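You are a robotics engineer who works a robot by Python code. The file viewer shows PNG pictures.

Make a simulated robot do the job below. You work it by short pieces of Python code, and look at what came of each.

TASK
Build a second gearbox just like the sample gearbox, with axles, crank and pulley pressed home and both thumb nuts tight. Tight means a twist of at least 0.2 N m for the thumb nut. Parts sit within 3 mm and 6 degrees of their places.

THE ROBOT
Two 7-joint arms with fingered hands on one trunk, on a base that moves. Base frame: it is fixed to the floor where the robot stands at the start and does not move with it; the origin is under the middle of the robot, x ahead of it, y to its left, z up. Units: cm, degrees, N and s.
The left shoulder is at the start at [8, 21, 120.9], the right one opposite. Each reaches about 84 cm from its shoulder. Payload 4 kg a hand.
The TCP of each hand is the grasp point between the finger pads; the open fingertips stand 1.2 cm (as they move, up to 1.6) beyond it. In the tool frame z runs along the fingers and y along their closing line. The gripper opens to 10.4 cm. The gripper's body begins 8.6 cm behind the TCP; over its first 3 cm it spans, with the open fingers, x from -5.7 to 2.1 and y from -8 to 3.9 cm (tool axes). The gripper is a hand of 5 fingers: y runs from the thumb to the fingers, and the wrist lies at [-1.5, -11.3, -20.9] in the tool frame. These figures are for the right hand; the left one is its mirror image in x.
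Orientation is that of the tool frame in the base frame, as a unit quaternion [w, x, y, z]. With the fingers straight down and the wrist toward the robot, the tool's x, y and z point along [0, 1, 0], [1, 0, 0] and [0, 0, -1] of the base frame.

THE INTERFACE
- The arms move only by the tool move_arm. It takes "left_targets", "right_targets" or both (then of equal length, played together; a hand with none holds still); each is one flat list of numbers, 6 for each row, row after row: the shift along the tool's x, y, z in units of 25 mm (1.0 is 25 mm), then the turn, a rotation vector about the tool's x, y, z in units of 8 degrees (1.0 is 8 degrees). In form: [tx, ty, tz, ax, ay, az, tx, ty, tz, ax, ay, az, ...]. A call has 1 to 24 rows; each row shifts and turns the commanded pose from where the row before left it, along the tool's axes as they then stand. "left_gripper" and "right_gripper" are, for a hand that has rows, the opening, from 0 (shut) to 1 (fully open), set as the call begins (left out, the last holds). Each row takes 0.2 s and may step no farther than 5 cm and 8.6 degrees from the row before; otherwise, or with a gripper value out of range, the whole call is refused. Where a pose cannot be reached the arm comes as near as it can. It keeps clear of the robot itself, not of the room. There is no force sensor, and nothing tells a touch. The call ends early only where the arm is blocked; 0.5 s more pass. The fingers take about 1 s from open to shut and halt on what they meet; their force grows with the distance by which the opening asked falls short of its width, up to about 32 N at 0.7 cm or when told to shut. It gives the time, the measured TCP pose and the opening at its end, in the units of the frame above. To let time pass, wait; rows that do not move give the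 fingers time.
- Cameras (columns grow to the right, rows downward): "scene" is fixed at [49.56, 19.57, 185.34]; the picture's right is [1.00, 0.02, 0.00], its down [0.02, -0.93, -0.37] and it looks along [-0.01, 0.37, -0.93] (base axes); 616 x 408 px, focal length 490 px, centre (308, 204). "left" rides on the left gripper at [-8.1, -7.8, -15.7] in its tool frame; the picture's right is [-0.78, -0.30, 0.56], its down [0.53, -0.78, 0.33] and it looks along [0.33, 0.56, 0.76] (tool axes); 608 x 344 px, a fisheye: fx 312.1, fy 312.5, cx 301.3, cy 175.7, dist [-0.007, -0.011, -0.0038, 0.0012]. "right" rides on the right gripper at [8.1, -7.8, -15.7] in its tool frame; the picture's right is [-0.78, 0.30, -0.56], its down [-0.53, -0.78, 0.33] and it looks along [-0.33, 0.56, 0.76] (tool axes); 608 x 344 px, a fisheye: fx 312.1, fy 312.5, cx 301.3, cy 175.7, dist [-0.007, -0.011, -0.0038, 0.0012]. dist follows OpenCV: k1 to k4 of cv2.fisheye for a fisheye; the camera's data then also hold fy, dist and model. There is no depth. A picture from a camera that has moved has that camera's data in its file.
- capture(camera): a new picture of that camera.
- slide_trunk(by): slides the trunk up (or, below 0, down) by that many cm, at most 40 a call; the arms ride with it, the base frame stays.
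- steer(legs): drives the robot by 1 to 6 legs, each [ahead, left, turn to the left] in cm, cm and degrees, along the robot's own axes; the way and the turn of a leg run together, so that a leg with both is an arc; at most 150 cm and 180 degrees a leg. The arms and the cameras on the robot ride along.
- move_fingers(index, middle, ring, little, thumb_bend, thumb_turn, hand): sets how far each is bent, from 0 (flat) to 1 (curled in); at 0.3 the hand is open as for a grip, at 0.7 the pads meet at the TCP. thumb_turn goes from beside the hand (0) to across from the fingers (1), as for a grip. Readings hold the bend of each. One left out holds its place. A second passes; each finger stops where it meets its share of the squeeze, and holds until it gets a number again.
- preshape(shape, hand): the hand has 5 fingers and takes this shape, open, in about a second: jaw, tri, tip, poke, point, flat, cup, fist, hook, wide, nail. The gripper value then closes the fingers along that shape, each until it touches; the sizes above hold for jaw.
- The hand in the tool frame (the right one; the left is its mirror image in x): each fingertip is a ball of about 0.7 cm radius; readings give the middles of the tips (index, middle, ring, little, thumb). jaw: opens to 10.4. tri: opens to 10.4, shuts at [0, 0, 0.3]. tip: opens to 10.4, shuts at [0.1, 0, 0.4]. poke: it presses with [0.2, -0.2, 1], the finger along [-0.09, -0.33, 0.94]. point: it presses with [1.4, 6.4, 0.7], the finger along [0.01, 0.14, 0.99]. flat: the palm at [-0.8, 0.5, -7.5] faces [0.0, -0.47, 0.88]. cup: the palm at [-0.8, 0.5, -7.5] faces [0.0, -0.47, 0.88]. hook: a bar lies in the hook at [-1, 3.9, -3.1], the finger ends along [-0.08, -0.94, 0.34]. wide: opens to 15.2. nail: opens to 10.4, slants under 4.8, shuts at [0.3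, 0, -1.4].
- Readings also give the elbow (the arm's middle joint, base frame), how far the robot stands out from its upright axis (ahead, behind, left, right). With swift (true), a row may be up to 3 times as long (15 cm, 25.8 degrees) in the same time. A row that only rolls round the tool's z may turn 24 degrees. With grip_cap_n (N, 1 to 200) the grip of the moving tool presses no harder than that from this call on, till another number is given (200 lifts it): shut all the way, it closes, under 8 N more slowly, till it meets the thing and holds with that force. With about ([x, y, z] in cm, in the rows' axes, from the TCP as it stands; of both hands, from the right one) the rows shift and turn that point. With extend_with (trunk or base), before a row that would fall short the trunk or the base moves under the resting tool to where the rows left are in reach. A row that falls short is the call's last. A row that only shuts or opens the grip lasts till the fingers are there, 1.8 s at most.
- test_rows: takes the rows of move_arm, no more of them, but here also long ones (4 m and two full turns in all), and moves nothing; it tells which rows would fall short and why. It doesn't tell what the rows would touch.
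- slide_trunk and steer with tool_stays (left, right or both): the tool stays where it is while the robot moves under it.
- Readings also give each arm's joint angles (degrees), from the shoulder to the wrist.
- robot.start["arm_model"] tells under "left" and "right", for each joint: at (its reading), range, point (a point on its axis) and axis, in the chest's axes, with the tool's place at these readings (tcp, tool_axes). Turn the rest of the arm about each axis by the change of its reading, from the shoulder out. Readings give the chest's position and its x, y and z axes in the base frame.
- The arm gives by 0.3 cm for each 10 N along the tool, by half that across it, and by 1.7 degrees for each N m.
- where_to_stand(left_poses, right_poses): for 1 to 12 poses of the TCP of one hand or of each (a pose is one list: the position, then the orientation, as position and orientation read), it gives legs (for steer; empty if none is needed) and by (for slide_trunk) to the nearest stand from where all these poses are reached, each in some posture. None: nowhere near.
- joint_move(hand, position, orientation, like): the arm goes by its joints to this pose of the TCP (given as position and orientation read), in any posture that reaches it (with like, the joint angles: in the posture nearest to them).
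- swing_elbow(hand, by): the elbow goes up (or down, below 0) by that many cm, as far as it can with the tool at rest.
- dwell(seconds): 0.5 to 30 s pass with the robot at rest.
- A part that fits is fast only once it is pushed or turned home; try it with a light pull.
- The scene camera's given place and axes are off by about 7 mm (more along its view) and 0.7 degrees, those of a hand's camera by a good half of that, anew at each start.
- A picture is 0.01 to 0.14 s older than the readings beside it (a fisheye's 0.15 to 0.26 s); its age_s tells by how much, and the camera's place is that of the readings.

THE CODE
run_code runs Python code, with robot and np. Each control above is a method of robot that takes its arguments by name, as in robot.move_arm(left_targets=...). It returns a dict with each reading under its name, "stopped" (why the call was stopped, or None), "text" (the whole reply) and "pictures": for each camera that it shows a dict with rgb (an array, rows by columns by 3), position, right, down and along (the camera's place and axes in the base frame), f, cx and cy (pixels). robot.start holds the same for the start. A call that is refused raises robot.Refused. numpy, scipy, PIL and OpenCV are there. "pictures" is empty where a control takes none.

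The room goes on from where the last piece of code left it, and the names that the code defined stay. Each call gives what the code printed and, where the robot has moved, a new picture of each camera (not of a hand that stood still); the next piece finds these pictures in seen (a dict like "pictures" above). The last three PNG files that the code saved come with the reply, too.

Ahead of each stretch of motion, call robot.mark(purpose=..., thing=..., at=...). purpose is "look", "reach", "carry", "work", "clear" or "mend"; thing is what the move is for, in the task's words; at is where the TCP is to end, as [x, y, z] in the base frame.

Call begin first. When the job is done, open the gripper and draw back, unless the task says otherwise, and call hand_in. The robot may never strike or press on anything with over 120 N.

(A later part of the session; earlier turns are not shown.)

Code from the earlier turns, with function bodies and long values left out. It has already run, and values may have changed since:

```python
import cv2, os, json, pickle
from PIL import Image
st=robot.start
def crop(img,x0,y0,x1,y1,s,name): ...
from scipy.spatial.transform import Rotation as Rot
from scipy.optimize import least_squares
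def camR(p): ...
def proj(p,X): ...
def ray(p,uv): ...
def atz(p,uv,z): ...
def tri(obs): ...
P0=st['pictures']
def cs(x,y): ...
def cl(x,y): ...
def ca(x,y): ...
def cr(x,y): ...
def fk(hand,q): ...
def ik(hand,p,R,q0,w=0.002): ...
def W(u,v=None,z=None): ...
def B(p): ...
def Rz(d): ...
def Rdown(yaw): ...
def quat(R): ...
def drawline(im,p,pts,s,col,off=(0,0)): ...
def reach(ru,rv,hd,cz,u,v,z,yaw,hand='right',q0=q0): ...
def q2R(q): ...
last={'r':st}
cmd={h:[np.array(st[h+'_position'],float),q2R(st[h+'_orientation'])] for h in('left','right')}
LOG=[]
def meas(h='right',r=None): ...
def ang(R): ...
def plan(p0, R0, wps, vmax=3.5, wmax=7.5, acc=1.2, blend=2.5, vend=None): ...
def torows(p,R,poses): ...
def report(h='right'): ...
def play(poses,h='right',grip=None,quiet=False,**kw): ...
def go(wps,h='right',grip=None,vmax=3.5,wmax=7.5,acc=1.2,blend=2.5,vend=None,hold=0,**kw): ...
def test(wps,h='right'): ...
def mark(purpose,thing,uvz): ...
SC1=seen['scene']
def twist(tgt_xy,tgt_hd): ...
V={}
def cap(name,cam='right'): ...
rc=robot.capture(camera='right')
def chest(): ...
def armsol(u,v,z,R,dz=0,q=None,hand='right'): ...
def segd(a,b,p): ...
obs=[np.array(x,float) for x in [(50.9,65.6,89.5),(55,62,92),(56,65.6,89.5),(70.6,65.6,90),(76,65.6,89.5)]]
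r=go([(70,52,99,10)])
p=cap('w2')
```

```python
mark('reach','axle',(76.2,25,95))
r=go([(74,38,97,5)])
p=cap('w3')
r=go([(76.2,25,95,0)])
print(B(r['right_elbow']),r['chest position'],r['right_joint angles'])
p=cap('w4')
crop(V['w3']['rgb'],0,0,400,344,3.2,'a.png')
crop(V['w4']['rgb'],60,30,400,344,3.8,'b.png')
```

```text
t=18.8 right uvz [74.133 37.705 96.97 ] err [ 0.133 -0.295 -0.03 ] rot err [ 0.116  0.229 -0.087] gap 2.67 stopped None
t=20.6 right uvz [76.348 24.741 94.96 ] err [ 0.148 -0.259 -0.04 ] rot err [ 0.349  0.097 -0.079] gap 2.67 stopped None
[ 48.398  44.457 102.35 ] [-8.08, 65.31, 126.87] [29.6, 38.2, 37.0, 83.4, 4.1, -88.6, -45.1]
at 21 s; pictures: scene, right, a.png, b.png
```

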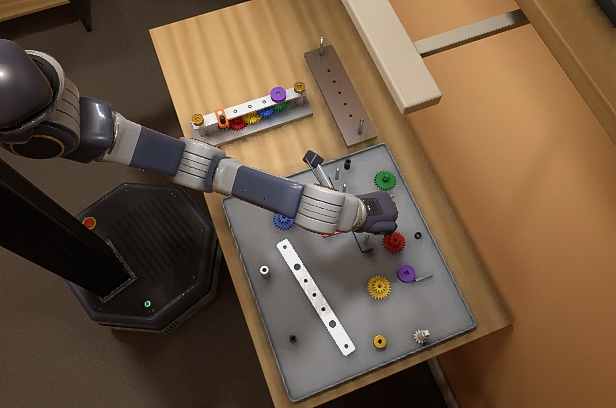

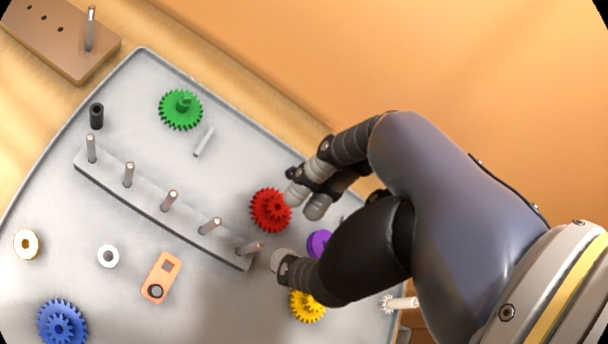

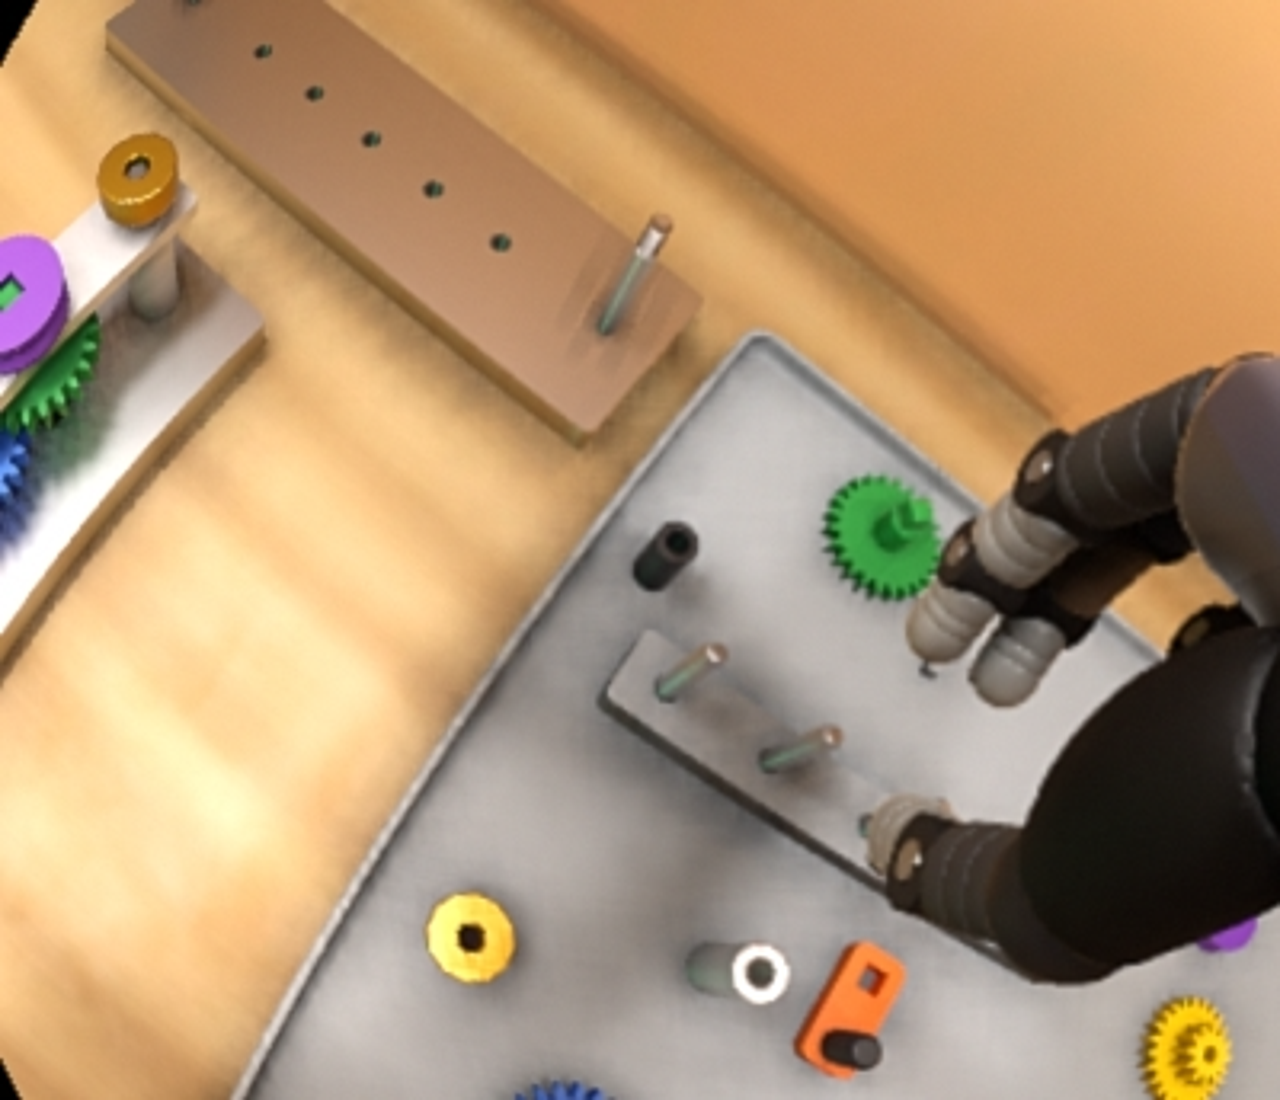

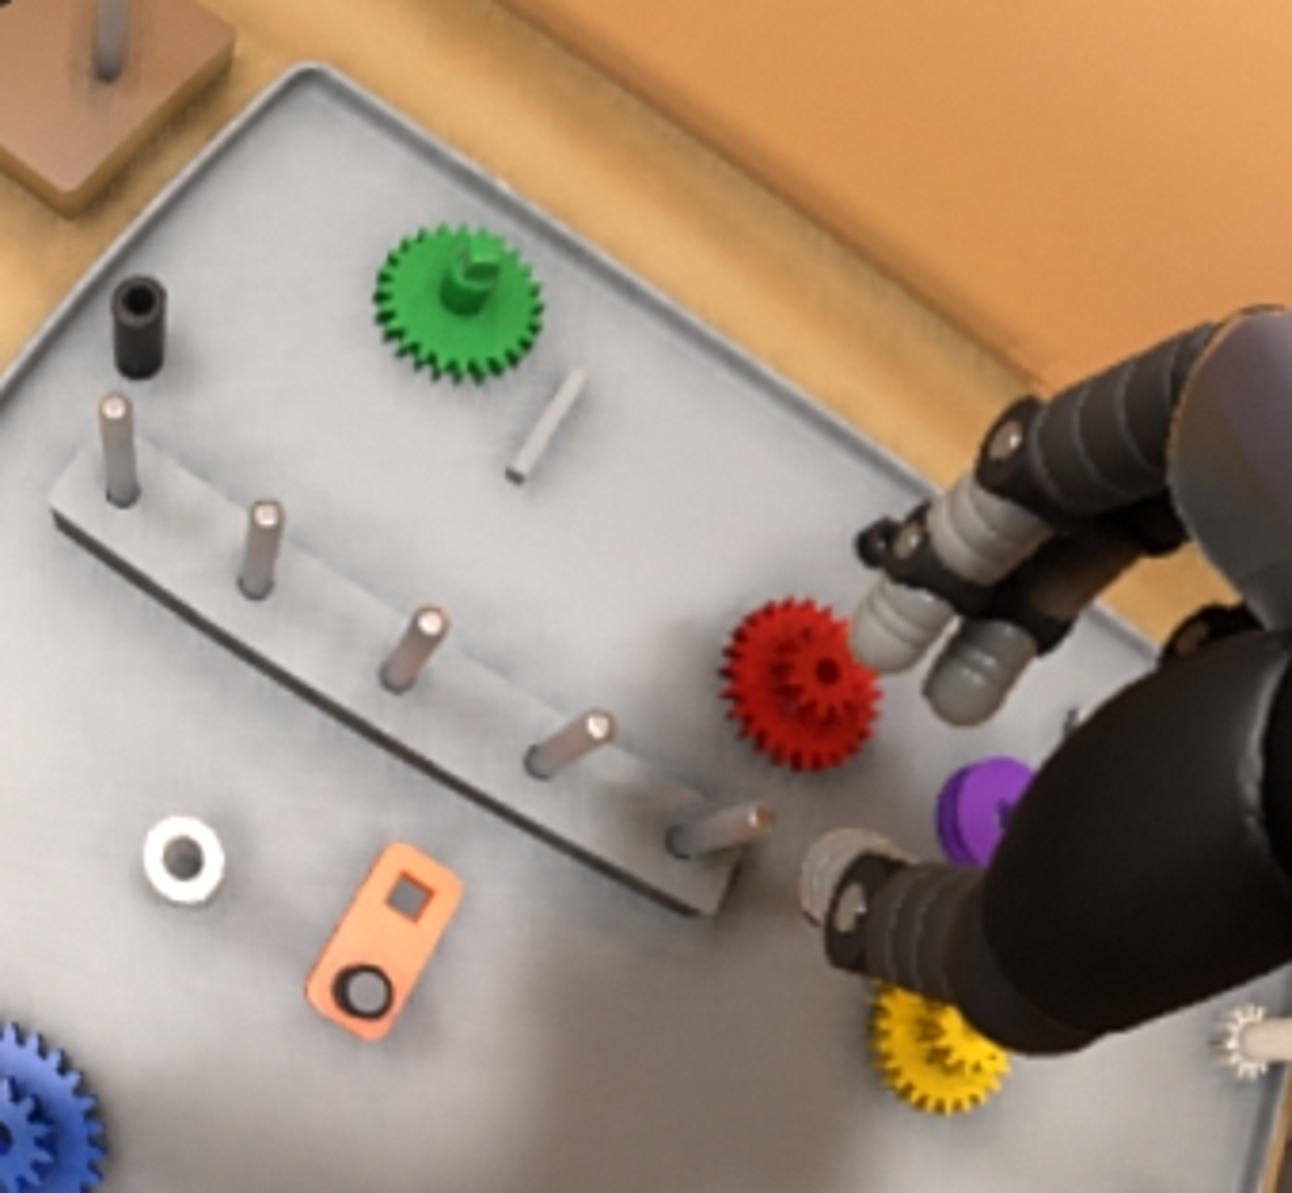

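```python
V['sc']=dict(SC1); V['start_r']=dict(P0['right'])
def blob(p,uv,r=4,dark=True,it=4,ch=None):
    g=p['rgb'].astype(float); g=g.mean(2) if ch is None else g[:,:,ch]
    u,v=uv; H,Wd=g.shape
    for _ in range(it):
        x0,x1=int(max(0,u-r-2)),int(min(Wd,u+r+3)); y0,y1=int(max(0,v-r-2)),int(min(H,v+r+3))
        yy,xx=np.mgrid[y0:y1,x0:x1]; d=np.hypot(xx-u,yy-v); s=g[y0:y1,x0:x1]*(1 if dark else -1)
        ring=(d>r-.7)&(d<r+.7); bg=np.median(s[ring]); mn=s[d<r].min()
        w=np.clip((bg-s)/(bg-mn+1e-6),0.15,0.6)-0.15; w*= d<r
        u,v=(w*xx).sum()/w.sum(),(w*yy).sum()/w.sum()
    return np.array([u,v])
def un(x0,y0,s): return lambda x,y: np.array([x0+(x+.5)/s-.5,y0+(y+.5)/s-.5])
OBS=[]
def add(view,name,uv,r=None,sig=None,dark=True):
    if r: uv=blob(V[view],uv,r,dark)
    OBS.append((view,name,np.array(uv,float),sig or (0.15 if r else 0.4)))
f=un(150,70,4.5)
for i,a in enumerate([(340,225),(446,259),(546,291),(642,322),(731,352)]): add('w1','h%d'%i,f(*a),5)
add('w1','s2',f(569,1041));add('w1','s1',f(565,1189));add('w1','spul',f(610,738));add('w1','studA',f(242,47),sig=.7)
f=un(0,60,3.6)
for i,a in enumerate([(664,32),(731,93),(801,156),(873,220),(945,286)]): add('w2','h%d'%i,f(*a),5)
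for n,a in dict(s3=(411,475),s2=(318,582),s1=(229,696),spul=(508,354),snut=(643,219),spL=(1136,605),post1=(1217,989)).items(): add('w2',n,f(*a))
add('w2','nut1',f(963,970),6);add('w2','crk',f(1269,986),sig=.6)
f=un(0,0,3.2)
for i,a in enumerate([(263,51),(315,93),(371,139),(433,189),(501,243)]): add('w3','h%d'%i,f(*a),5)
for n,a in dict(snut=(138,167),spL=(679,541),a0=(715,654),a1=(832,736),post1=(760,972),crk=(873,979),studB=(660,223),yel=(1210,1054),knob=(865,1052)).items(): add('w3',n,f(*a))
add('w3','nut1',f(471,937),7)
f=un(60,30,3.8)
for n,a in dict(spL=(139,298),a0=(114,407),a1=(267,514),a2=(431,621),a3=(598,724),a4=(762,817),post1=(183,858),crk=(410,895),red=(826,669),knob=(366,993)).items(): add('w4',n,f(*a))
for n,a in dict(h2=(29,7),h3=(44,18),h4=(60,29)).items(): add('w4',n,a,4.5)
add('w4','nut1',(25,243),6,sig=.5); add('w4','studB',(92,8),sig=.8)
for i,a in enumerate([(893,303),(925,369),(957,436),(991,504),(1024,574)]): add('sc','h%d'%i,ca(*a),3.5)
for n,a in dict(s1=(331,547),s2=(419,518),s3=(504,491),spul=(590,441),snut=(715,397),studA=(851,106),studB=(1092,598)).items(): add('sc',n,ca(*a),sig=.3)
for n,a in dict(nut1=(355,236),nut2=(741,929),post1=(471,321),post2=(222,607),yel=(740,680),red=(810,470),blue=(311,369),crk=(547,418),spL=(598,120),pul=(861,620),spM=(350,915),spS=(914,450),p0=(314,504),p1=(369,593),p2=(407,654),p3=(447,718),p4=(487,783),p5=(528,849),p6=(590,949)).items(): add('sc',n,cs(*a),sig=.3)
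for n,a in dict(p4=(66,623),p5=(153,626),p6=(289,631),nut2=(381,455),yel=(184,291),red=(107,118),pul=(242,168),spM=(82,873),spS=(179,44)).items(): add('start_r',n,cr(*a))
V['start_l']=dict(P0['left'])
for n,a in dict(p0=(830,357),p1=(868,271),p2=(891,217),p3=(911,166),p5=(947,76),p6=(968,16),post1=(594,314),post2=(968,297),nut1=(574,482),blue=(716,427),s1=(332,897),s2=(288,845),s3=(250,797),spul=(190,743)).items(): add('start_l',n,cl(*a),sig=.5)
def adj(p,d):
    R=camR(p); q=dict(p); R2=R@Rot.from_rotvec(np.radians(d[3:6])).as_matrix()
    q['position']=p['position']+R@d[:3]; q['right'],q['down'],q['along']=R2.T; return q
CAL={'m':np.zeros(6),'view':{},'pt':{}}
def BA(extra=None,sp=0.05,sr=0.1,verbose=True):
    cnt={}
    for o in OBS: cnt[o[1]]=cnt.get(o[1],0)+1
    obs=[o for o in OBS if cnt[o[1]]>1]
    names=sorted({o[1] for o in obs}); views=sorted({o[0] for o in obs})
    X0=[CAL['pt'][n] if n in CAL['pt'] else tri([(V[o[0]],o[2]) for o in obs if o[1]==n])[0] for n in names]
    x0=np.r_[CAL['m'],np.concatenate([CAL['view'].get(v,np.zeros(6)) for v in views]),np.ravel(X0)]
    byv={v:[o for o in obs if o[0]==v] for v in views}
    idx={v:[names.index(o[1]) for o in byv[v]] for v in views}
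    uv={v:np.array([o[2] for o in byv[v]]) for v in views}; sg={v:np.array([o[3] for o in byv[v]])[:,None] for v in views}
    def cams(x):
        C={}
        for i,v in enumerate(views):
            d=x[6+6*i:12+6*i]
            C[v]=adj(V[v],d) if v in('sc','start_l') else adj(adj(V[v],x[:6]),d)
        return C
    def f(x):
        X=x[6+6*len(views):].reshape(-1,3); C=cams(x); r=[x[:6]/[.3,.3,.3,.4,.4,.4]]
        for i,v in enumerate(views):
            d=x[6+6*i:12+6*i]
            s=[.7,.7,1.2,.7,.7,.7] if v=='sc' else [.5]*6 if v=='start_l' else [.2]*3+[.25]*3 if v=='start_r' else [sp]*3+[sr]*3
            r.append(d/s); r.append(((proj(C[v],X[idx[v]])-uv[v])/sg[v]).ravel())
        if extra: r.append(extra(x[:6],dict(zip(names,X))))
        return np.concatenate(r)
    s=least_squares(f,x0,loss='soft_l1',f_scale=2,x_scale='jac'); x=s.x
    CAL['m']=x[:6]; CAL['view']={v:x[6+6*i:12+6*i] for i,v in enumerate(views)}
    X=x[6+6*len(views):].reshape(-1,3); CAL['pt']=dict(zip(names,X)); C=cams(x); CAL['C']=C
    if verbose:
        print('cost',s.cost,'mount',x[:6],'sd',np.sqrt(np.diag(np.linalg.pinv(s.jac.T@s.jac)))[:6])
        for v in views:
            e=proj(C[v],X[idx[v]])-uv[v]
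            print(v,CAL['view'][v],'rms %.2f'%np.sqrt((e**2).mean()),[(o[1],np.round(k,1)) for o,k in zip(byv[v],e) if np.abs(k).max()>2.5*o[3]])
BA()
for n,X in CAL['pt'].items(): print(n,B(X))
```

```text
cost 33.73024626631194 mount [ 0.102  0.192  0.119 -0.515 -0.179 -0.066] sd [0.206 0.191 0.234 0.223 0.163 0.164]
sc [-0.308  0.613 -1.403 -0.367  0.626  0.016] rms 0.10 []
start_l [-0.029  0.191 -0.256  0.038  0.067  0.075] rms 0.11 []
start_r [ 0.209  0.139  0.044 -0.041  0.162 -0.187] rms 0.10 []
w1 [-0.015  0.009  0.001 -0.016 -0.049 -0.058] rms 0.07 []
w2 [ 0.02   0.007 -0.004 -0.153  0.121  0.363] rms 0.11 []
w3 [ 0.044  0.031  0.079  0.001  0.101 -0.031] rms 0.15 []
w4 [-0.064 -0.056 -0.071  0.143 -0.427 -0.07 ] rms 0.25 []
a0 [76.935 40.746 86.77 ]
a1 [76.964 36.537 86.756]
blue [62.195 35.948 82.262]
crk [72.452 29.526 81.561]
h0 [86.806 69.925 81.675]
h1 [86.83  66.31  81.667]
h2 [86.847 62.689 81.672]
h3 [86.86  59.062 81.675]
h4 [86.841 55.42  81.73 ]
knob [69.703 29.709 83.606]
nut1 [66.766 41.98  82.349]
nut2 [71.181  3.277 82.563]
p0 [59.991 29.586 81.14 ]
p1 [60.946 24.355 81.214]
p2 [61.587 20.848 81.287]
p3 [62.278 17.274 81.287]
p4 [62.92  13.729 81.276]
p5 [63.594 10.198 81.235]
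p6 [64.56   4.98  81.303]
post1 [70.174 34.553 84.906]
post2 [53.971 25.311 84.849]
pul [82.762 14.437 81.692]
red [83.447 22.127 82.24 ]
s1 [60.061 63.486 86.813]
s2 [63.703 63.508 86.832]
s3 [67.336 63.524 86.734]
snut [76.316 63.553 88.54 ]
spL [80.853 43.246 83.384]
spM [54.747 10.183 82.795]
spS [88.998 21.396 81.548]
spul [70.953 63.515 88.351]
studA [86.764 75.26  88.256]
studB [86.886 50.105 88.082]
yel [75.887 13.765 82.473]
at 21 s; pictures: none, as the robot has not moved
```

```python
p=cap('w4b'); q=V['w4']
print(p['position'],q['position'],p['along'],q['along'],p['age_s'],q['age_s'])
for uv,r_ in [((29,7),4.5),((44,18),4.5),((60,29),4.5),((96,108),4),((277,206),4)]:
    print(blob(q,uv,r_),blob(p,uv,r_),blob(seen['right'],uv,r_))
for n in ['start_r','d2','w1','w2','w3','w4']:
    p=V[n]; t,R=p.get('tcp',meas('right',st))
    print(n,R.T@(p['position']-t),ang(R.T@camR(p)))
```

```text
[ 51.23  56.12 110.65] [ 51.23  56.12 110.65] [ 0.638 -0.099 -0.764] [ 0.638 -0.099 -0.764] 0.248 0.248
[29.044  6.929] [29.056  6.919] [29.056  6.924]
[43.468 17.27 ] [43.468 17.276] [43.461 17.273]
[59.991 28.899] [59.982 28.896] [59.984 28.896]
[ 96.224 108.764] [ 96.243 108.768] [ 96.217 108.778]
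[277.173 206.329] [277.189 206.311] [277.186 206.348]
start_r [  8.258  -7.812 -15.731] [-38.717  38.561 143.634]
d2 [  8.168  -7.755 -15.745] [-38.583  38.494 143.562]
w1 [  8.155  -7.676 -15.671] [-38.508  38.591 143.64 ]
w2 [  8.154  -7.737 -15.658] [-38.583  38.591 143.579]
w3 [  8.224  -7.859 -15.701] [-38.603  38.545 143.649]
w4 [  8.186  -7.863 -15.627] [-38.687  38.503 143.615]
at 21 s; pictures: none, as the robot has not moved
```

```python
BA(sp=0.15,sr=0.3)
for n in ['h0','h4','a0','a1','s1','s3','nut1','post1','p0','p6']: print(n,B(CAL['pt'][n]))
def circ(c,r,n=48,R=np.eye(3)): 
    a=np.linspace(0,2*np.pi,n+1); return np.array(c)+(np.stack([np.cos(a),np.sin(a),0*a],1)*r)@R.T
def sph(p,c,r):
    d=c-p['position']; D=np.linalg.norm(d); d/=D; e=np.cross(d,[0,0,1.]); e/=np.linalg.norm(e)
    return circ(c-d*r*r/D,r*np.sqrt(1-r*r/D/D),R=np.array([e,np.cross(d,e),d]).T)
def show(p,box,s,curves=(),name='a.png',gam=1,pts=()):
    x0,y0,x1,y1=[int(b) for b in box]; x0=max(x0,0);y0=max(y0,0)
    im=cv2.resize(np.ascontiguousarray(p['rgb'][y0:y1,x0:x1]),None,fx=s,fy=s,interpolation=cv2.INTER_CUBIC)
    if gam!=1: im=(255*(im/255.)**gam).astype(np.uint8)
    cols=[(0,255,0),(255,0,255),(0,255,255),(255,0,0),(0,0,255),(255,255,0)]
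    for i,c in enumerate(curves):
        col=cols[i%6]
        if isinstance(c,tuple): c,col=c[0],cols[c[1]]
        uv=(proj(p,c)-[x0,y0]+.5)*s-.5
        cv2.polylines(im,[np.round(uv*16).astype(np.int32)],False,col,1,cv2.LINE_AA,4)
    for uv in pts:
        q=(np.array(uv)-[x0,y0]+.5)*s-.5; cv2.circle(im,(int(round(q[0]*16)),int(round(q[1]*16))),24,(255,0,0),-1,cv2.LINE_AA,4)
    if name: Image.fromarray(im).save(name)
    return im
p=adj(V['w4'],CAL['m']); t,R=p['tcp']
tc=np.array([8.19,-7.78,-15.69]); Rc=Rot.from_rotvec(np.radians([-38.61,38.55,143.61])).as_matrix()
def toolcam(p):
    q=dict(p); q['position']=tc.copy(); q['right'],q['down'],q['along']=Rc.T; return adj(q,CAL['m'])
q=toolcam(V['w4'])
show(q,(230,150,370,310),7,[sph(q,np.array(V['w4']['tips'][i]),0.7) for i in (0,1,4)])
q=toolcam(V['w3'])
show(q,(230,150,370,310),7,[sph(q,np.array(V['w3']['tips'][i]),0.7) for i in (0,1,4)],'b.png')
```

```text
cost 15.384731833977963 mount [ 0.078  0.013  0.141 -0.253 -0.116 -0.1  ] sd [0.241 0.221 0.252 0.275 0.224 0.207]
sc [-0.148  0.331 -1.073 -0.345  0.641 -0.152] rms 0.09 []
start_l [-0.151  0.075 -0.028  0.008 -0.14   0.041] rms 0.11 []
start_r [ 0.062  0.065  0.021  0.002  0.031 -0.143] rms 0.08 []
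w1 [ 0.005  0.053  0.011 -0.122 -0.028 -0.073] rms 0.05 []
w2 [ 0.041 -0.     0.03  -0.251  0.188  0.367] rms 0.11 []
w3 [0.063 0.051 0.117 0.054 0.054 0.001] rms 0.13 []
w4 [-0.134 -0.151 -0.141  0.164 -0.37  -0.1  ] rms 0.20 []
h0 [86.897 69.983 81.979]
h4 [86.964 55.557 82.03 ]
a0 [77.124 40.939 87.018]
a1 [77.174 36.759 86.983]
s1 [60.307 63.542 87.011]
s3 [67.538 63.592 86.953]
nut1 [67.041 42.137 82.515]
post1 [70.436 34.763 85.093]
p0 [60.317 29.795 81.287]
p6 [64.943  5.275 81.381]
at 21 s; pictures: a.png, b.png
```

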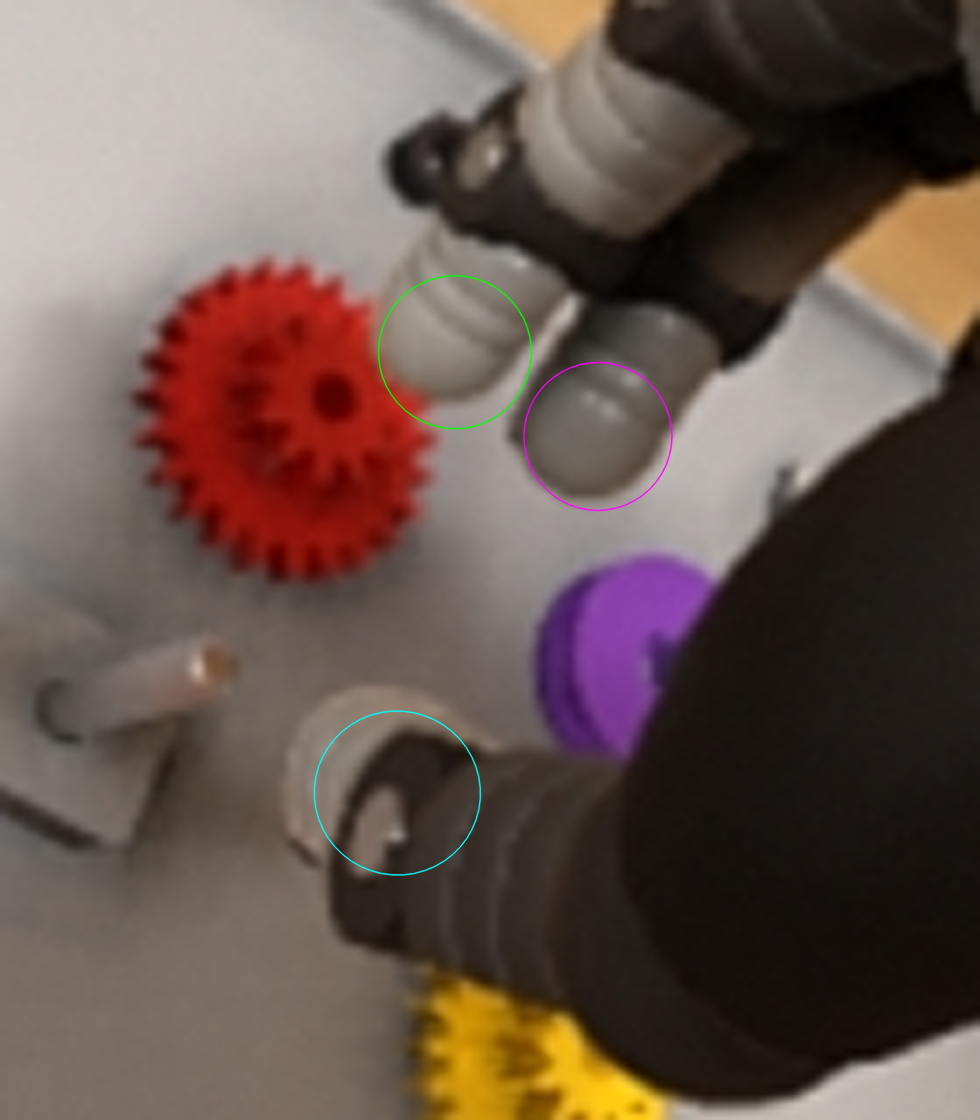

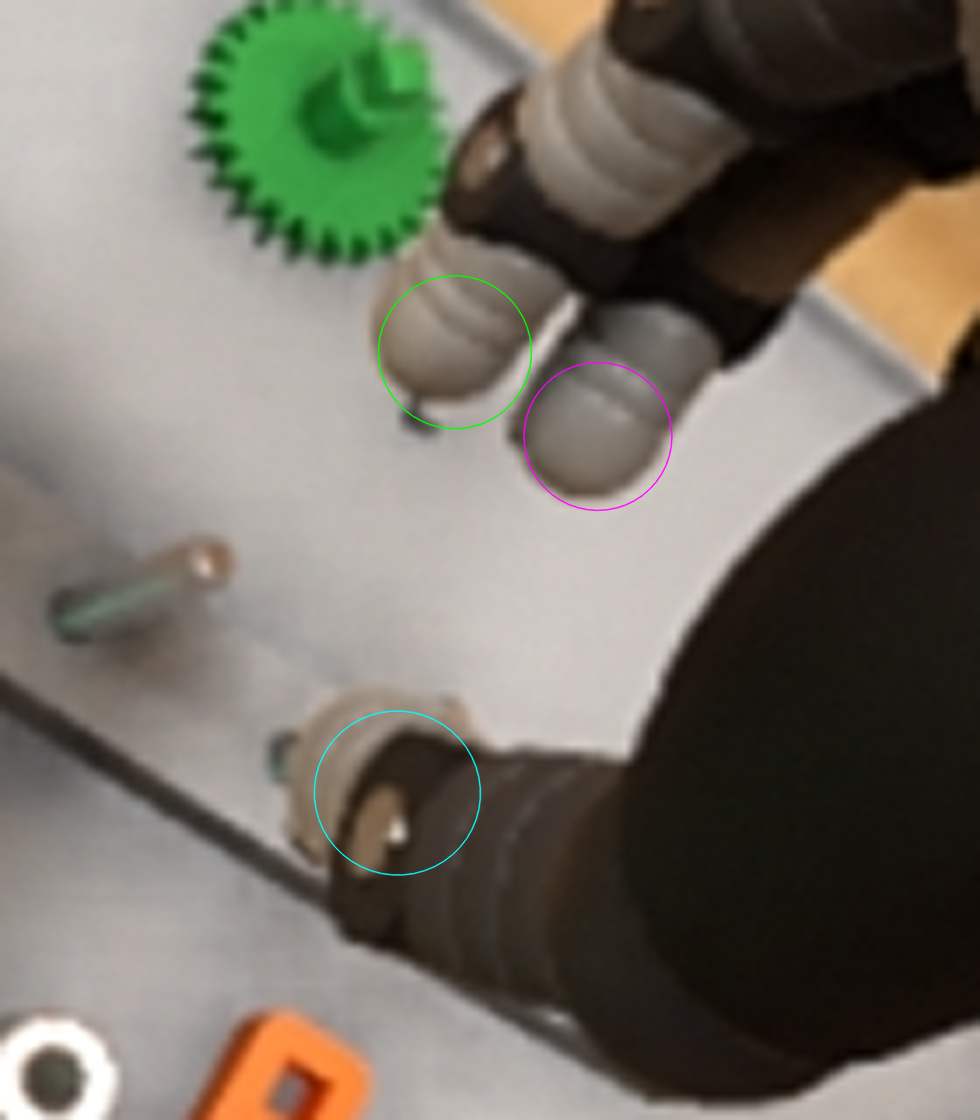

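```python
import re
def parse(t):
    d={}
    for l in t.split('\n'):
        k,_,v=l.partition(': ')
        try: d[k]=json.loads(v)
        except: pass
    return d
for h,c,t in LOG[1:]:
    d=parse(t); p,R,_=fk('right',d['right_joint angles']); C=np.array(d['chest axes']).T
    pw=C@p+d['chest position']; Rw=C@R; m,mR=meas('right',d)
    print('fk-meas',B(pw-m),B(ang(Rw@mR.T)),' meas-cmd',B(m-c[0]),B(ang(mR@c[1].T)),d['chest axes'][2],d['chest position'])
TIPOBS=[(np.array(V['w3']['tips'][i]),un(230,150,7)(*a),s) for i,a,s in [(0,(445,329),.7),(1,(588,424),.7),(4,(383,783),1.2)]]
def tcam(m,base=None):
    q=dict(base or V['w4']); q['position']=tc.copy(); q['right'],q['down'],q['along']=Rc.T; return adj(q,m)
def extra(m,X):
    r=[]; q=tcam(m)
    for t,uv,s in TIPOBS: r+=list((proj(q,t)[0]-uv)/s)
    H=np.array([X['h%d'%i] for i in range(5)])
    r+=list((np.diff(H,2,axis=0)/0.004).ravel()); r.append((H[4,2]-H[0,2])/0.004); r.append((np.linalg.norm(H[4]-H[0])-14.4)/0.03)
    S=np.array([X['s%d'%i] for i in (1,2,3)]); r+=list((np.diff(S,2,axis=0)/0.01).ravel()); r.append((S[2,2]-S[0,2])/.01)
    Pp=np.array([X['p%d'%i] for i in range(7)]); r+=list((Pp[:,2]-Pp[:,2].mean())/0.01)
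    r.append((X['studA'][2]-X['studB'][2])/.02); r+=list(((X['studA']+X['studB'])/2-H[2])[:2]/0.03)
    r.append((X['post1'][2]-X['post2'][2])/.02); r.append((X['nut1'][2]-X['nut2'][2])/.02)
    r.append((X['red'][2]-X['yel'][2])/.02); r.append((X['red'][2]-X['blue'][2])/.02); r.append((X['a0'][2]-X['a1'][2])/.02)
    return np.array(r)
BA(extra,sp=0.1,sr=0.2)
for n,X in CAL['pt'].items(): print(n,B(X))
```

```text
fk-meas [ 0.005 -0.318  0.054] [ 0.137 -0.131 -0.   ]  meas-cmd [-0.006 -0.08   0.18 ] [0.419 0.186 0.107] [0.0006, 0.0023, 1.0] [-8.1, 65.39, 120.91]
fk-meas [-0.081 -0.368  0.003] [ 0.162 -0.16   0.013]  meas-cmd [ 0.026 -0.168  0.21 ] [0.089 0.072 0.102] [0.0008, 0.0017, 1.0] [-8.03, 65.28, 126.79]
fk-meas [-0.104 -0.19  -0.089] [ 0.081 -0.014  0.121]  meas-cmd [ 0.133 -0.295 -0.03 ] [ 0.116  0.229 -0.087] [0.0011, 0.0015, 1.0] [-8.0, 65.25, 126.79]
fk-meas [-0.186 -0.119 -0.009] [ 0.164 -0.048  0.024]  meas-cmd [ 0.148 -0.259 -0.04 ] [ 0.349  0.097 -0.079] [0.0014, 0.0012, 1.0] [-8.08, 65.31, 126.87]
cost 26.169480155168706 mount [ 0.209  0.136  0.272 -0.364 -0.229 -0.048] sd [0.063 0.087 0.211 0.217 0.169 0.169]
sc [-0.075  0.484 -1.062 -0.359  0.591 -0.055] rms 0.09 []
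start_l [-0.069 -0.067 -0.033 -0.059 -0.052  0.123] rms 0.16 []
start_r [ 0.054  0.074  0.051 -0.023  0.02  -0.133] rms 0.12 []
w1 [ 0.02   0.02   0.029 -0.05   0.006 -0.069] rms 0.15 []
w2 [ 0.034  0.013 -0.007 -0.212  0.171  0.378] rms 0.11 []
w3 [ 0.05   0.05   0.1    0.046  0.02  -0.   ] rms 0.13 []
w4 [-0.149 -0.13  -0.139  0.165 -0.403 -0.114] rms 0.27 []
a0 [77.083 40.775 86.876]
a1 [77.113 36.589 86.875]
blue [62.395 35.983 82.437]
crk [72.655 29.606 81.637]
h0 [86.854 69.818 81.897]
h1 [86.873 66.215 81.897]
h2 [86.891 62.612 81.896]
h3 [86.909 59.008 81.897]
h4 [86.926 55.404 81.897]
knob [69.92  29.766 83.625]
nut1 [66.973 41.991 82.441]
nut2 [71.471  3.46  82.441]
p0 [60.211 29.65  81.3  ]
p1 [61.182 24.446 81.301]
p2 [61.838 20.954 81.301]
p3 [62.531 17.394 81.301]
p4 [63.16  13.867 81.301]
p5 [63.828 10.337 81.3  ]
p6 [64.815  5.136 81.301]
post1 [70.37  34.602 84.981]
post2 [54.223 25.387 84.98 ]
pul [82.925 14.583 81.826]
red [83.581 22.262 82.438]
s1 [60.273 63.398 86.964]
s2 [63.883 63.411 86.964]
s3 [67.492 63.423 86.964]
snut [76.438 63.472 88.669]
spL [80.978 43.275 83.526]
spM [55.017 10.345 82.65 ]
spS [89.1  21.51 81.76]
spul [71.093 63.428 88.506]
studA [86.867 75.158 88.316]
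studB [86.903 50.067 88.313]
yel [76.127 13.926 82.441]
at 21 s; pictures: none, as the robot has not moved
```

```python
def mount():
    q=tcam(CAL['m']); return q['position'],camR(q)
def toolpose(c):
    t,Rm=mount(); R=camR(c)@Rm.T; return c['position']-R@t,R
def camfrom(p,R,base):
    t,Rm=mount(); q=dict(base); q['position']=p+R@t; q['right'],q['down'],q['along']=(R@Rm).T; return q
c=CAL['C']['w4']; f=un(60,30,3.8)
AX={}
for i,(a,b) in enumerate([((114,407),(123,493)),((267,514),(255,584)),((431,621),(398,675)),((598,724),(542,761)),((762,817),(684,842))]):
    T=atz(c,f(*a),86.875); AX[i]=T
    print(i,B(T),[B(atz(c,f(*b),z)) for z in (81.9,82.4)])
tp,tR=toolpose(c); print(B(tp),B(ang(tR@Rdown(0).T)),B(meas()[0]),B(cmd['right'][0]))
d=tR.T@(AX[4]-tp); print('axle top in tool',d)
tgt=cmd['right'][0]+cmd['right'][1]@(d-np.array([0.065,0,-0.9])); print(B(tgt))
mark('reach','axle',B(tgt))
t=B(tgt)
r=go([(t[0],t[1],90,0),(*t,0)],grip=0.2,vmax=2.5,acc=0.9)
p=cap('g1'); print(p['tips'])
q=tcam(CAL['m'],p)
def cyl(c,r,z0,z1,p=None):
    cs_=[circ([c[0],c[1],z0],r),circ([c[0],c[1],z1],r),np.array([[c[0],c[1],z0],[c[0],c[1],z1]])]
    return cs_
show(q,(220,170,360,300),8,[sph(q,np.array(p['tips'][i]),0.7) for i in (0,1,4)]+[(k,3) for k in cyl([0.065,0],0.3,-0.9,4.0)])
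```

```text
0 [77.082 40.781 86.875] [array([77.163, 40.84 , 81.9  ]), array([77.014, 40.699, 82.4  ])]
1 [77.107 36.584 86.875] [array([77.195, 36.648, 81.9  ]), array([77.045, 36.58 , 82.4  ])]
2 [77.128 32.421 86.875] [array([77.243, 32.392, 81.9  ]), array([77.093, 32.398, 82.4  ])]
3 [77.126 28.246 86.875] [array([77.278, 28.176, 81.9  ]), array([77.127, 28.256, 82.4  ])]
4 [77.16  24.    86.875] [array([77.271, 23.899, 81.9  ]), array([77.12 , 24.053, 82.4  ])]
[76.245 25.073 94.913] [0.595 0.237 0.2  ] [76.348 24.741 94.96 ] [76.2 25.  95. ]
axle top in tool [-1.16   0.944  8.023]
[77.144 23.775 86.077]
t=22.1 right uvz [76.957 23.686 86.06 ] err [-0.188 -0.089 -0.017] rot err [ 0.318 -0.062  0.016] gap 2.02 stopped None
[[0.95, 1.83, 0.43], [-0.86, 1.84, 0.42], [-2.5, -0.67, -5.52], [-3.74, -0.8, -6.09], [0.1, -1.83, 0.31]]
at 22 s; pictures: scene, right, a.png
```

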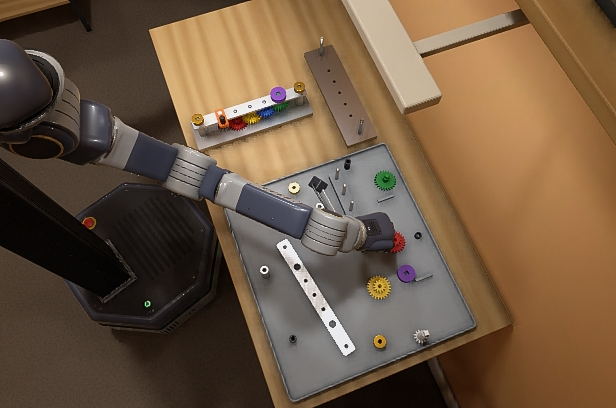

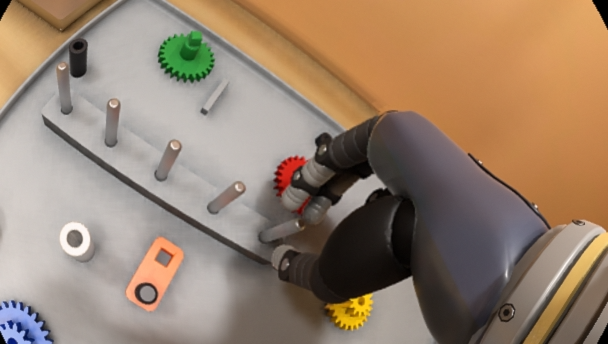

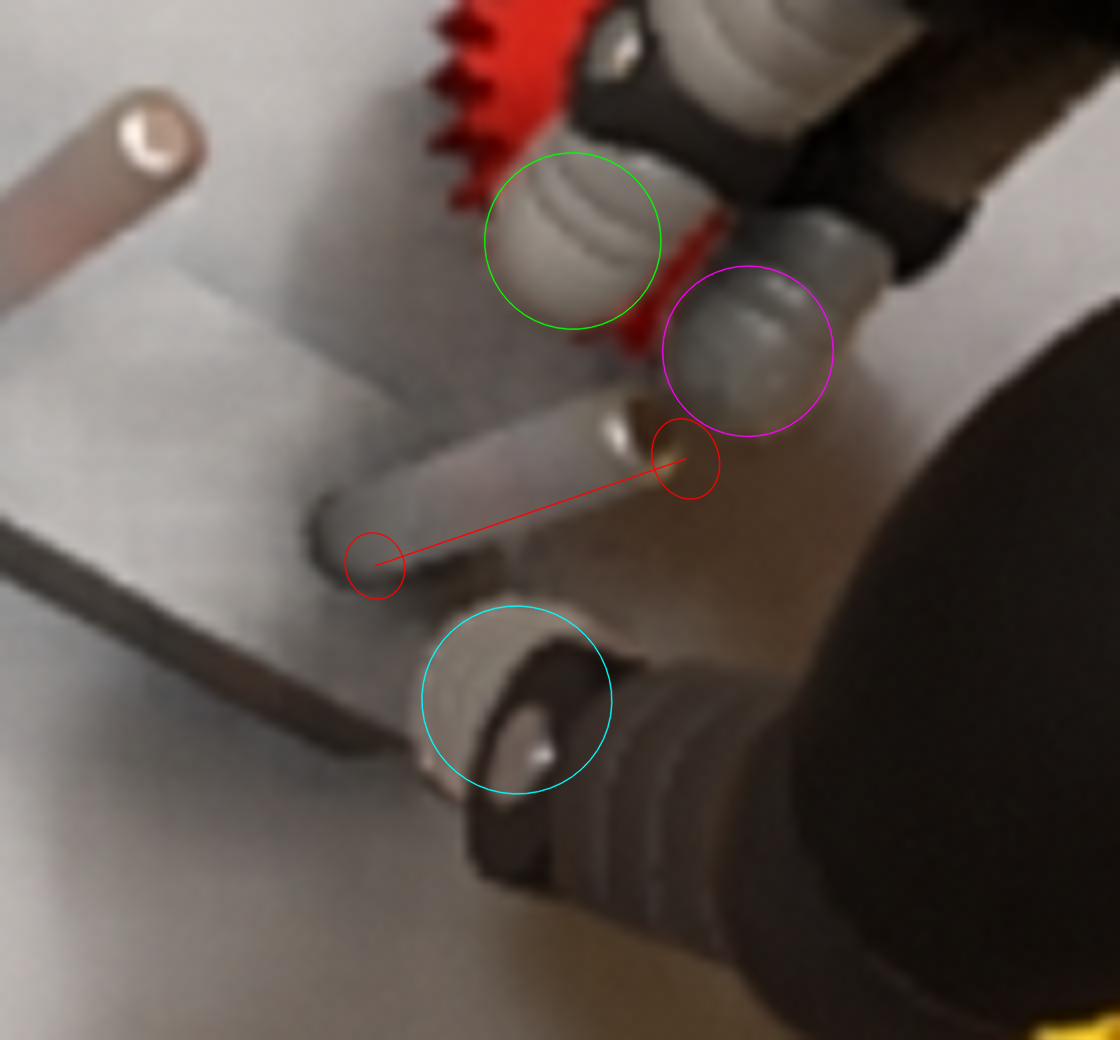

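```python
show(V['g1'],(30,20,260,320),4.2,name='a.png')
show(V['w4'],(60,80,290,320),5,name='b.png')
```

```text
at 22 s; pictures: a.png, b.png
```

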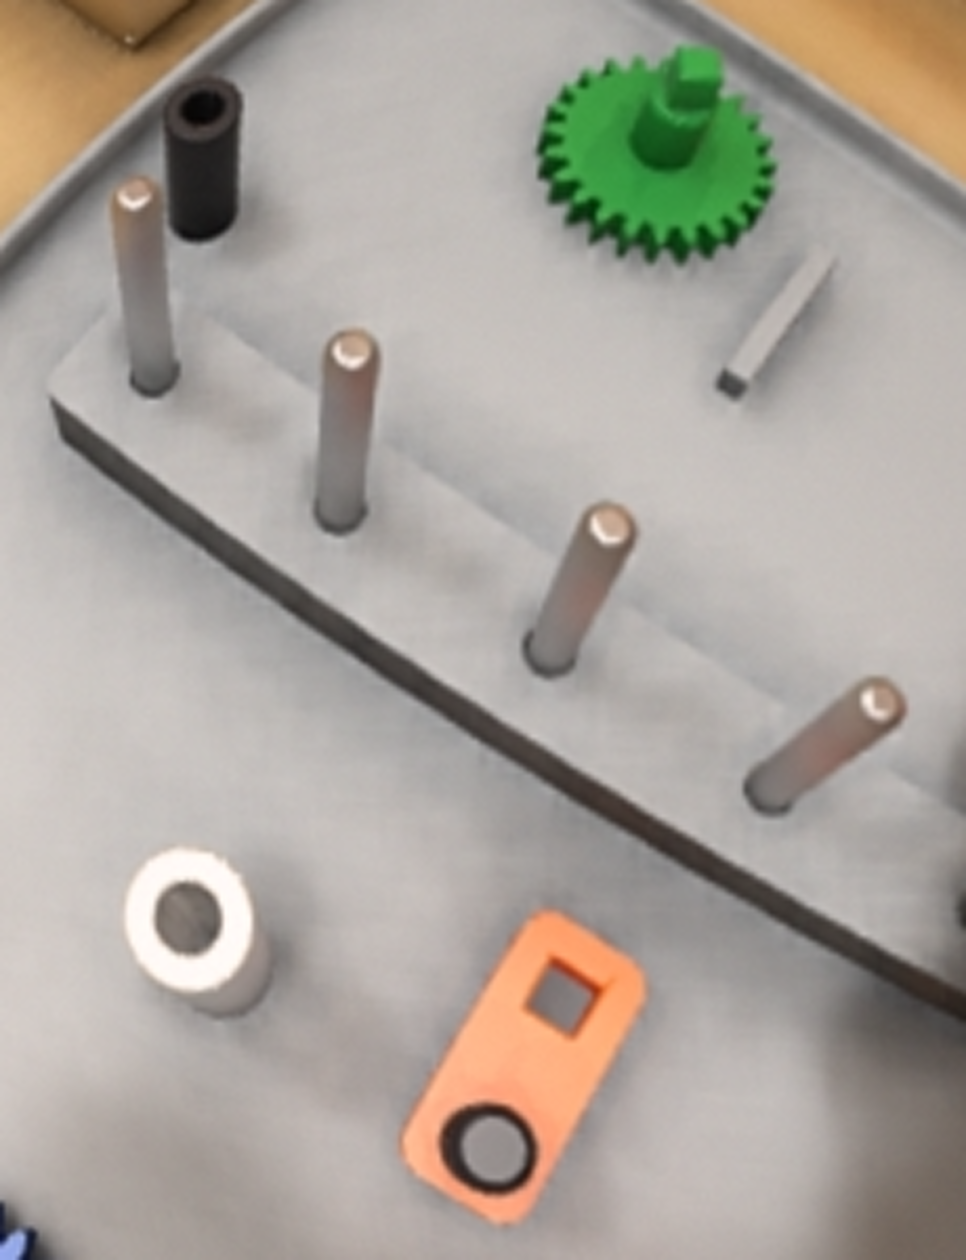

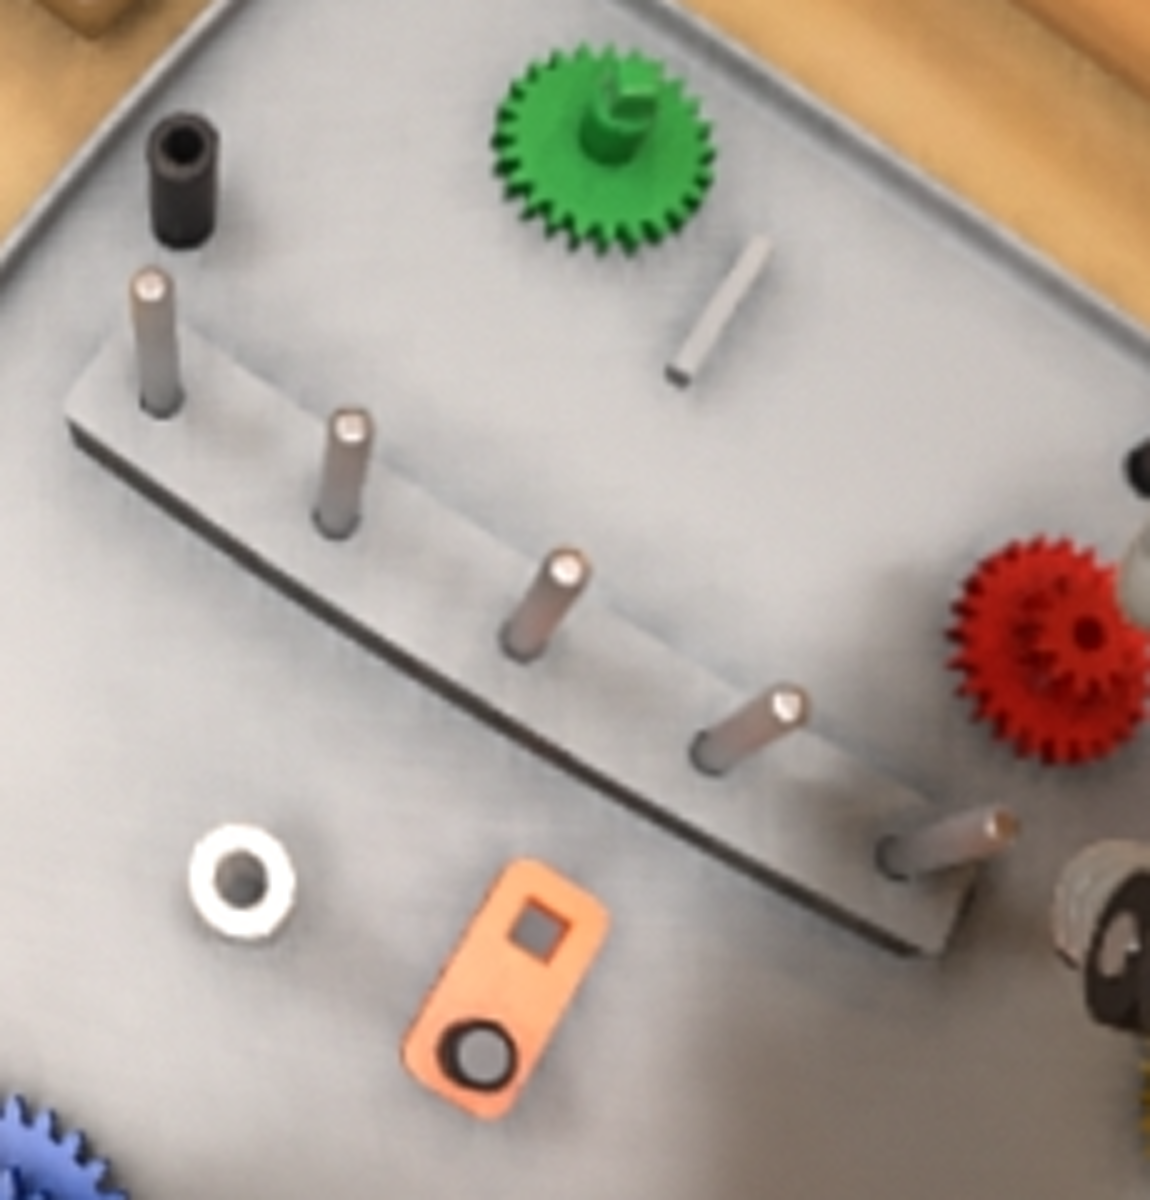

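```python
def drop(view,names): 
    global OBS
    OBS=[o for o in OBS if not(o[0]==view and o[1] in names)]
f=un(30,20,4.2)
for n,a in dict(spL=(203,108),a0=(134,194),a1=(351,349),a2=(610,524),a3=(879,700),post1=(188,917),crk=(564,997),knob=(493,1149),grn=(696,66),r0=(154,375),r1=(341,510),r2=(550,652),r3=(769,791),key=(732,384)).items(): add('g1',n,f(*a),sig=.3)
f=un(220,170,8); add('g1','a4',f(648,432),sig=.4); add('g1','r4',f(358,538),sig=.5)
f=un(60,80,5); d=dict(spL=(183,144),a0=(150,285),a1=(350,425),a2=(567,566),a3=(788,703),a4=(1001,825),post1=(241,880),crk=(541,930),knob=(483,1056),grn=(636,78),r0=(161,397),r1=(336,517),r2=(523,638),r3=(713,752),r4=(898,858),key=(678,376))
drop('w4',d)
for n,a in d.items(): add('w4',n,f(*a),sig=.3)
add('w3','grn',un(230,150,7)(398,66),sig=.5); add('w3','r1',un(230,150,7)(80,615),sig=.6)
extra0=extra
def extra(m,X):
    A=np.array([X['a%d'%i][2] for i in range(5)]); Rr=np.array([X['r%d'%i][2] for i in range(5)])
    return np.r_[extra0(m,X),(A-A.mean())/.01,(Rr-Rr.mean())/.01]
BA(extra,sp=0.1,sr=0.2)
for n in ['h0','h4','a0','a1','a2','a3','a4','r0','r1','r2','r3','r4','grn','spL','post1','crk','knob','key']: print(n,B(CAL['pt'][n]))
tp,tR=toolpose(CAL['C']['g1']); print(B(tp),B(ang(tR@Rdown(0).T)),B(meas()[0]))
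print(tR.T@(CAL['pt']['a4']-tp),tR.T@(CAL['pt']['r4']-tp))
```

```text
cost 35.522832835613855 mount [ 0.235  0.13   0.272 -0.378 -0.303 -0.025] sd [0.061 0.083 0.211 0.2   0.162 0.165]
g1 [ 0.085 -0.036 -0.091  0.117 -0.025  0.093] rms 0.14 []
sc [-0.041  0.527 -1.047 -0.347  0.558 -0.028] rms 0.09 []
start_l [-0.052 -0.031 -0.023 -0.057 -0.042  0.156] rms 0.16 []
start_r [ 0.047  0.099  0.08  -0.056  0.047 -0.169] rms 0.11 []
w1 [ 0.01   0.025  0.034 -0.077  0.004 -0.095] rms 0.17 []
w2 [ 0.019  0.025  0.015 -0.226  0.158  0.373] rms 0.09 []
w3 [ 0.021  0.053  0.136  0.006  0.015 -0.02 ] rms 0.21 []
w4 [-0.202 -0.114 -0.097  0.142 -0.379 -0.137] rms 0.24 []
h0 [86.842 69.838 81.841]
h4 [86.905 55.418 81.841]
a0 [77.054 40.785 86.872]
a1 [77.08  36.618 86.872]
a2 [77.107 32.438 86.872]
a3 [77.089 28.275 86.872]
a4 [77.118 24.039 86.873]
r0 [77.105 40.825 82.063]
r1 [77.14  36.61  82.064]
r2 [77.139 32.425 82.063]
r3 [77.134 28.234 82.063]
r4 [77.177 24.01  82.064]
grn [87.933 36.739 83.665]
spL [80.944 43.289 83.447]
post1 [70.35  34.606 84.924]
crk [72.616 29.604 81.572]
knob [69.927 29.774 83.559]
key [84.112 32.444 81.004]
[77.009 23.687 86.155] [ 0.3   -0.138 -0.09 ] [76.957 23.686 86.06 ]
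[ 0.356  0.111 -0.716] [0.301 0.158 4.094]
at 22 s; pictures: none, as the robot has not moved
```

```python
def rel(d,h='right',n=1,rot=(0,0,0),grip=None,hold=0,**kw):
    # d in tool axes (cm), rot in tool axes (deg), spread over n rows
    p,R=cmd[h]; d=np.array(d,float)
    ps=[(p+R@d*(i+1)/n,R@Rot.from_rotvec(np.radians(np.array(rot,float)*(i+1)/n)).as_matrix()) for i in range(n)]
    return play(ps+[ps[-1]]*hold,h,grip,**kw)
mark('reach','axle',B(cmd['right'][0])+[.12,.29,0])
rel((0.29,0.12,0.1))
r=rel((0,0,0),grip=0,grip_cap_n=20,hold=1)
print(r['text'])
p=cap('g1c'); q=tcam(CAL['m'],p)
show(q,(220,170,360,300),8,[sph(q,np.array(p['tips'][i]),0.7) for i in (0,1,4)]+[(k,3) for k in cyl([0.045,0],0.35,-0.8,4.0)])
```

```text
t=22.7 right uvz [77.172 24.192 85.98 ] err [-0.092  0.128  0.003] rot err [ 0.159 -0.031  0.016] gap 2.02 stopped None
t=24.4 right uvz [76.947 23.982 86.03 ] err [-0.318 -0.083  0.053] rot err [ 0.349  0.097 -0.143] gap 0.0 stopped None
time_s: 24.4
left_position: [-4.67, 118.59, 109.4]
left_orientation: [0.0, 0.411, 0.912, -0.001]
left_finger_gap: 10.36
left_shape: jaw
left_bend: [0.3, 0.3, 0.3, 0.3, 0.3, 0.97]
left_fingertips: [[-0.51, 5.81, 0.28], [1.09, 5.94, 0.41], [2.79, 5.98, 0.03], [4.3, 5.63, -1.89], [-0.04, -5.9, 0.2]]
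left_joint angles: [85.4, 50.4, -48.0, 120.5, 59.2, -103.4, 4.5]
left_elbow: [-30.39, 103.22, 106.72]
right_position: [62.36, 51.06, 86.03]
right_orientation: [-0.003, 0.56, 0.828, 0.001]
right_finger_gap: 0.0
right_shape: tri
right_bend: [0.72, 0.73, 1.0, 1.0, 0.72, 1.0]
right_fingertips: [[0.74, -0.42, 0.22], [-0.98, -0.11, 0.19], [-2.43, -0.74, -6.19], [-3.65, -0.82, -6.79], [-0.11, -0.29, 0.14]]
right_joint angles: [30.6, 32.9, 38.2, 71.8, 7.9, -73.5, -49.4]
right_elbow: [25.88, 58.64, 100.92]
right joints allow a turn about the tool's z of: [140.0, -80.0]
trunk travel left (down, up): [-64.3, 19.7]
robot x, y, heading: [-8.21, 65.17, 41.0]
stands out: [48.0, 27.0, 50.6, 63.8]
chest position: [-8.08, 65.25, 126.92]
chest axes: [[0.7504, 0.6609, -0.0013], [-0.6609, 0.7504, -0.0002], [0.0008, 0.001, 1.0]]
at 24 s; pictures: scene, right, a.png
```

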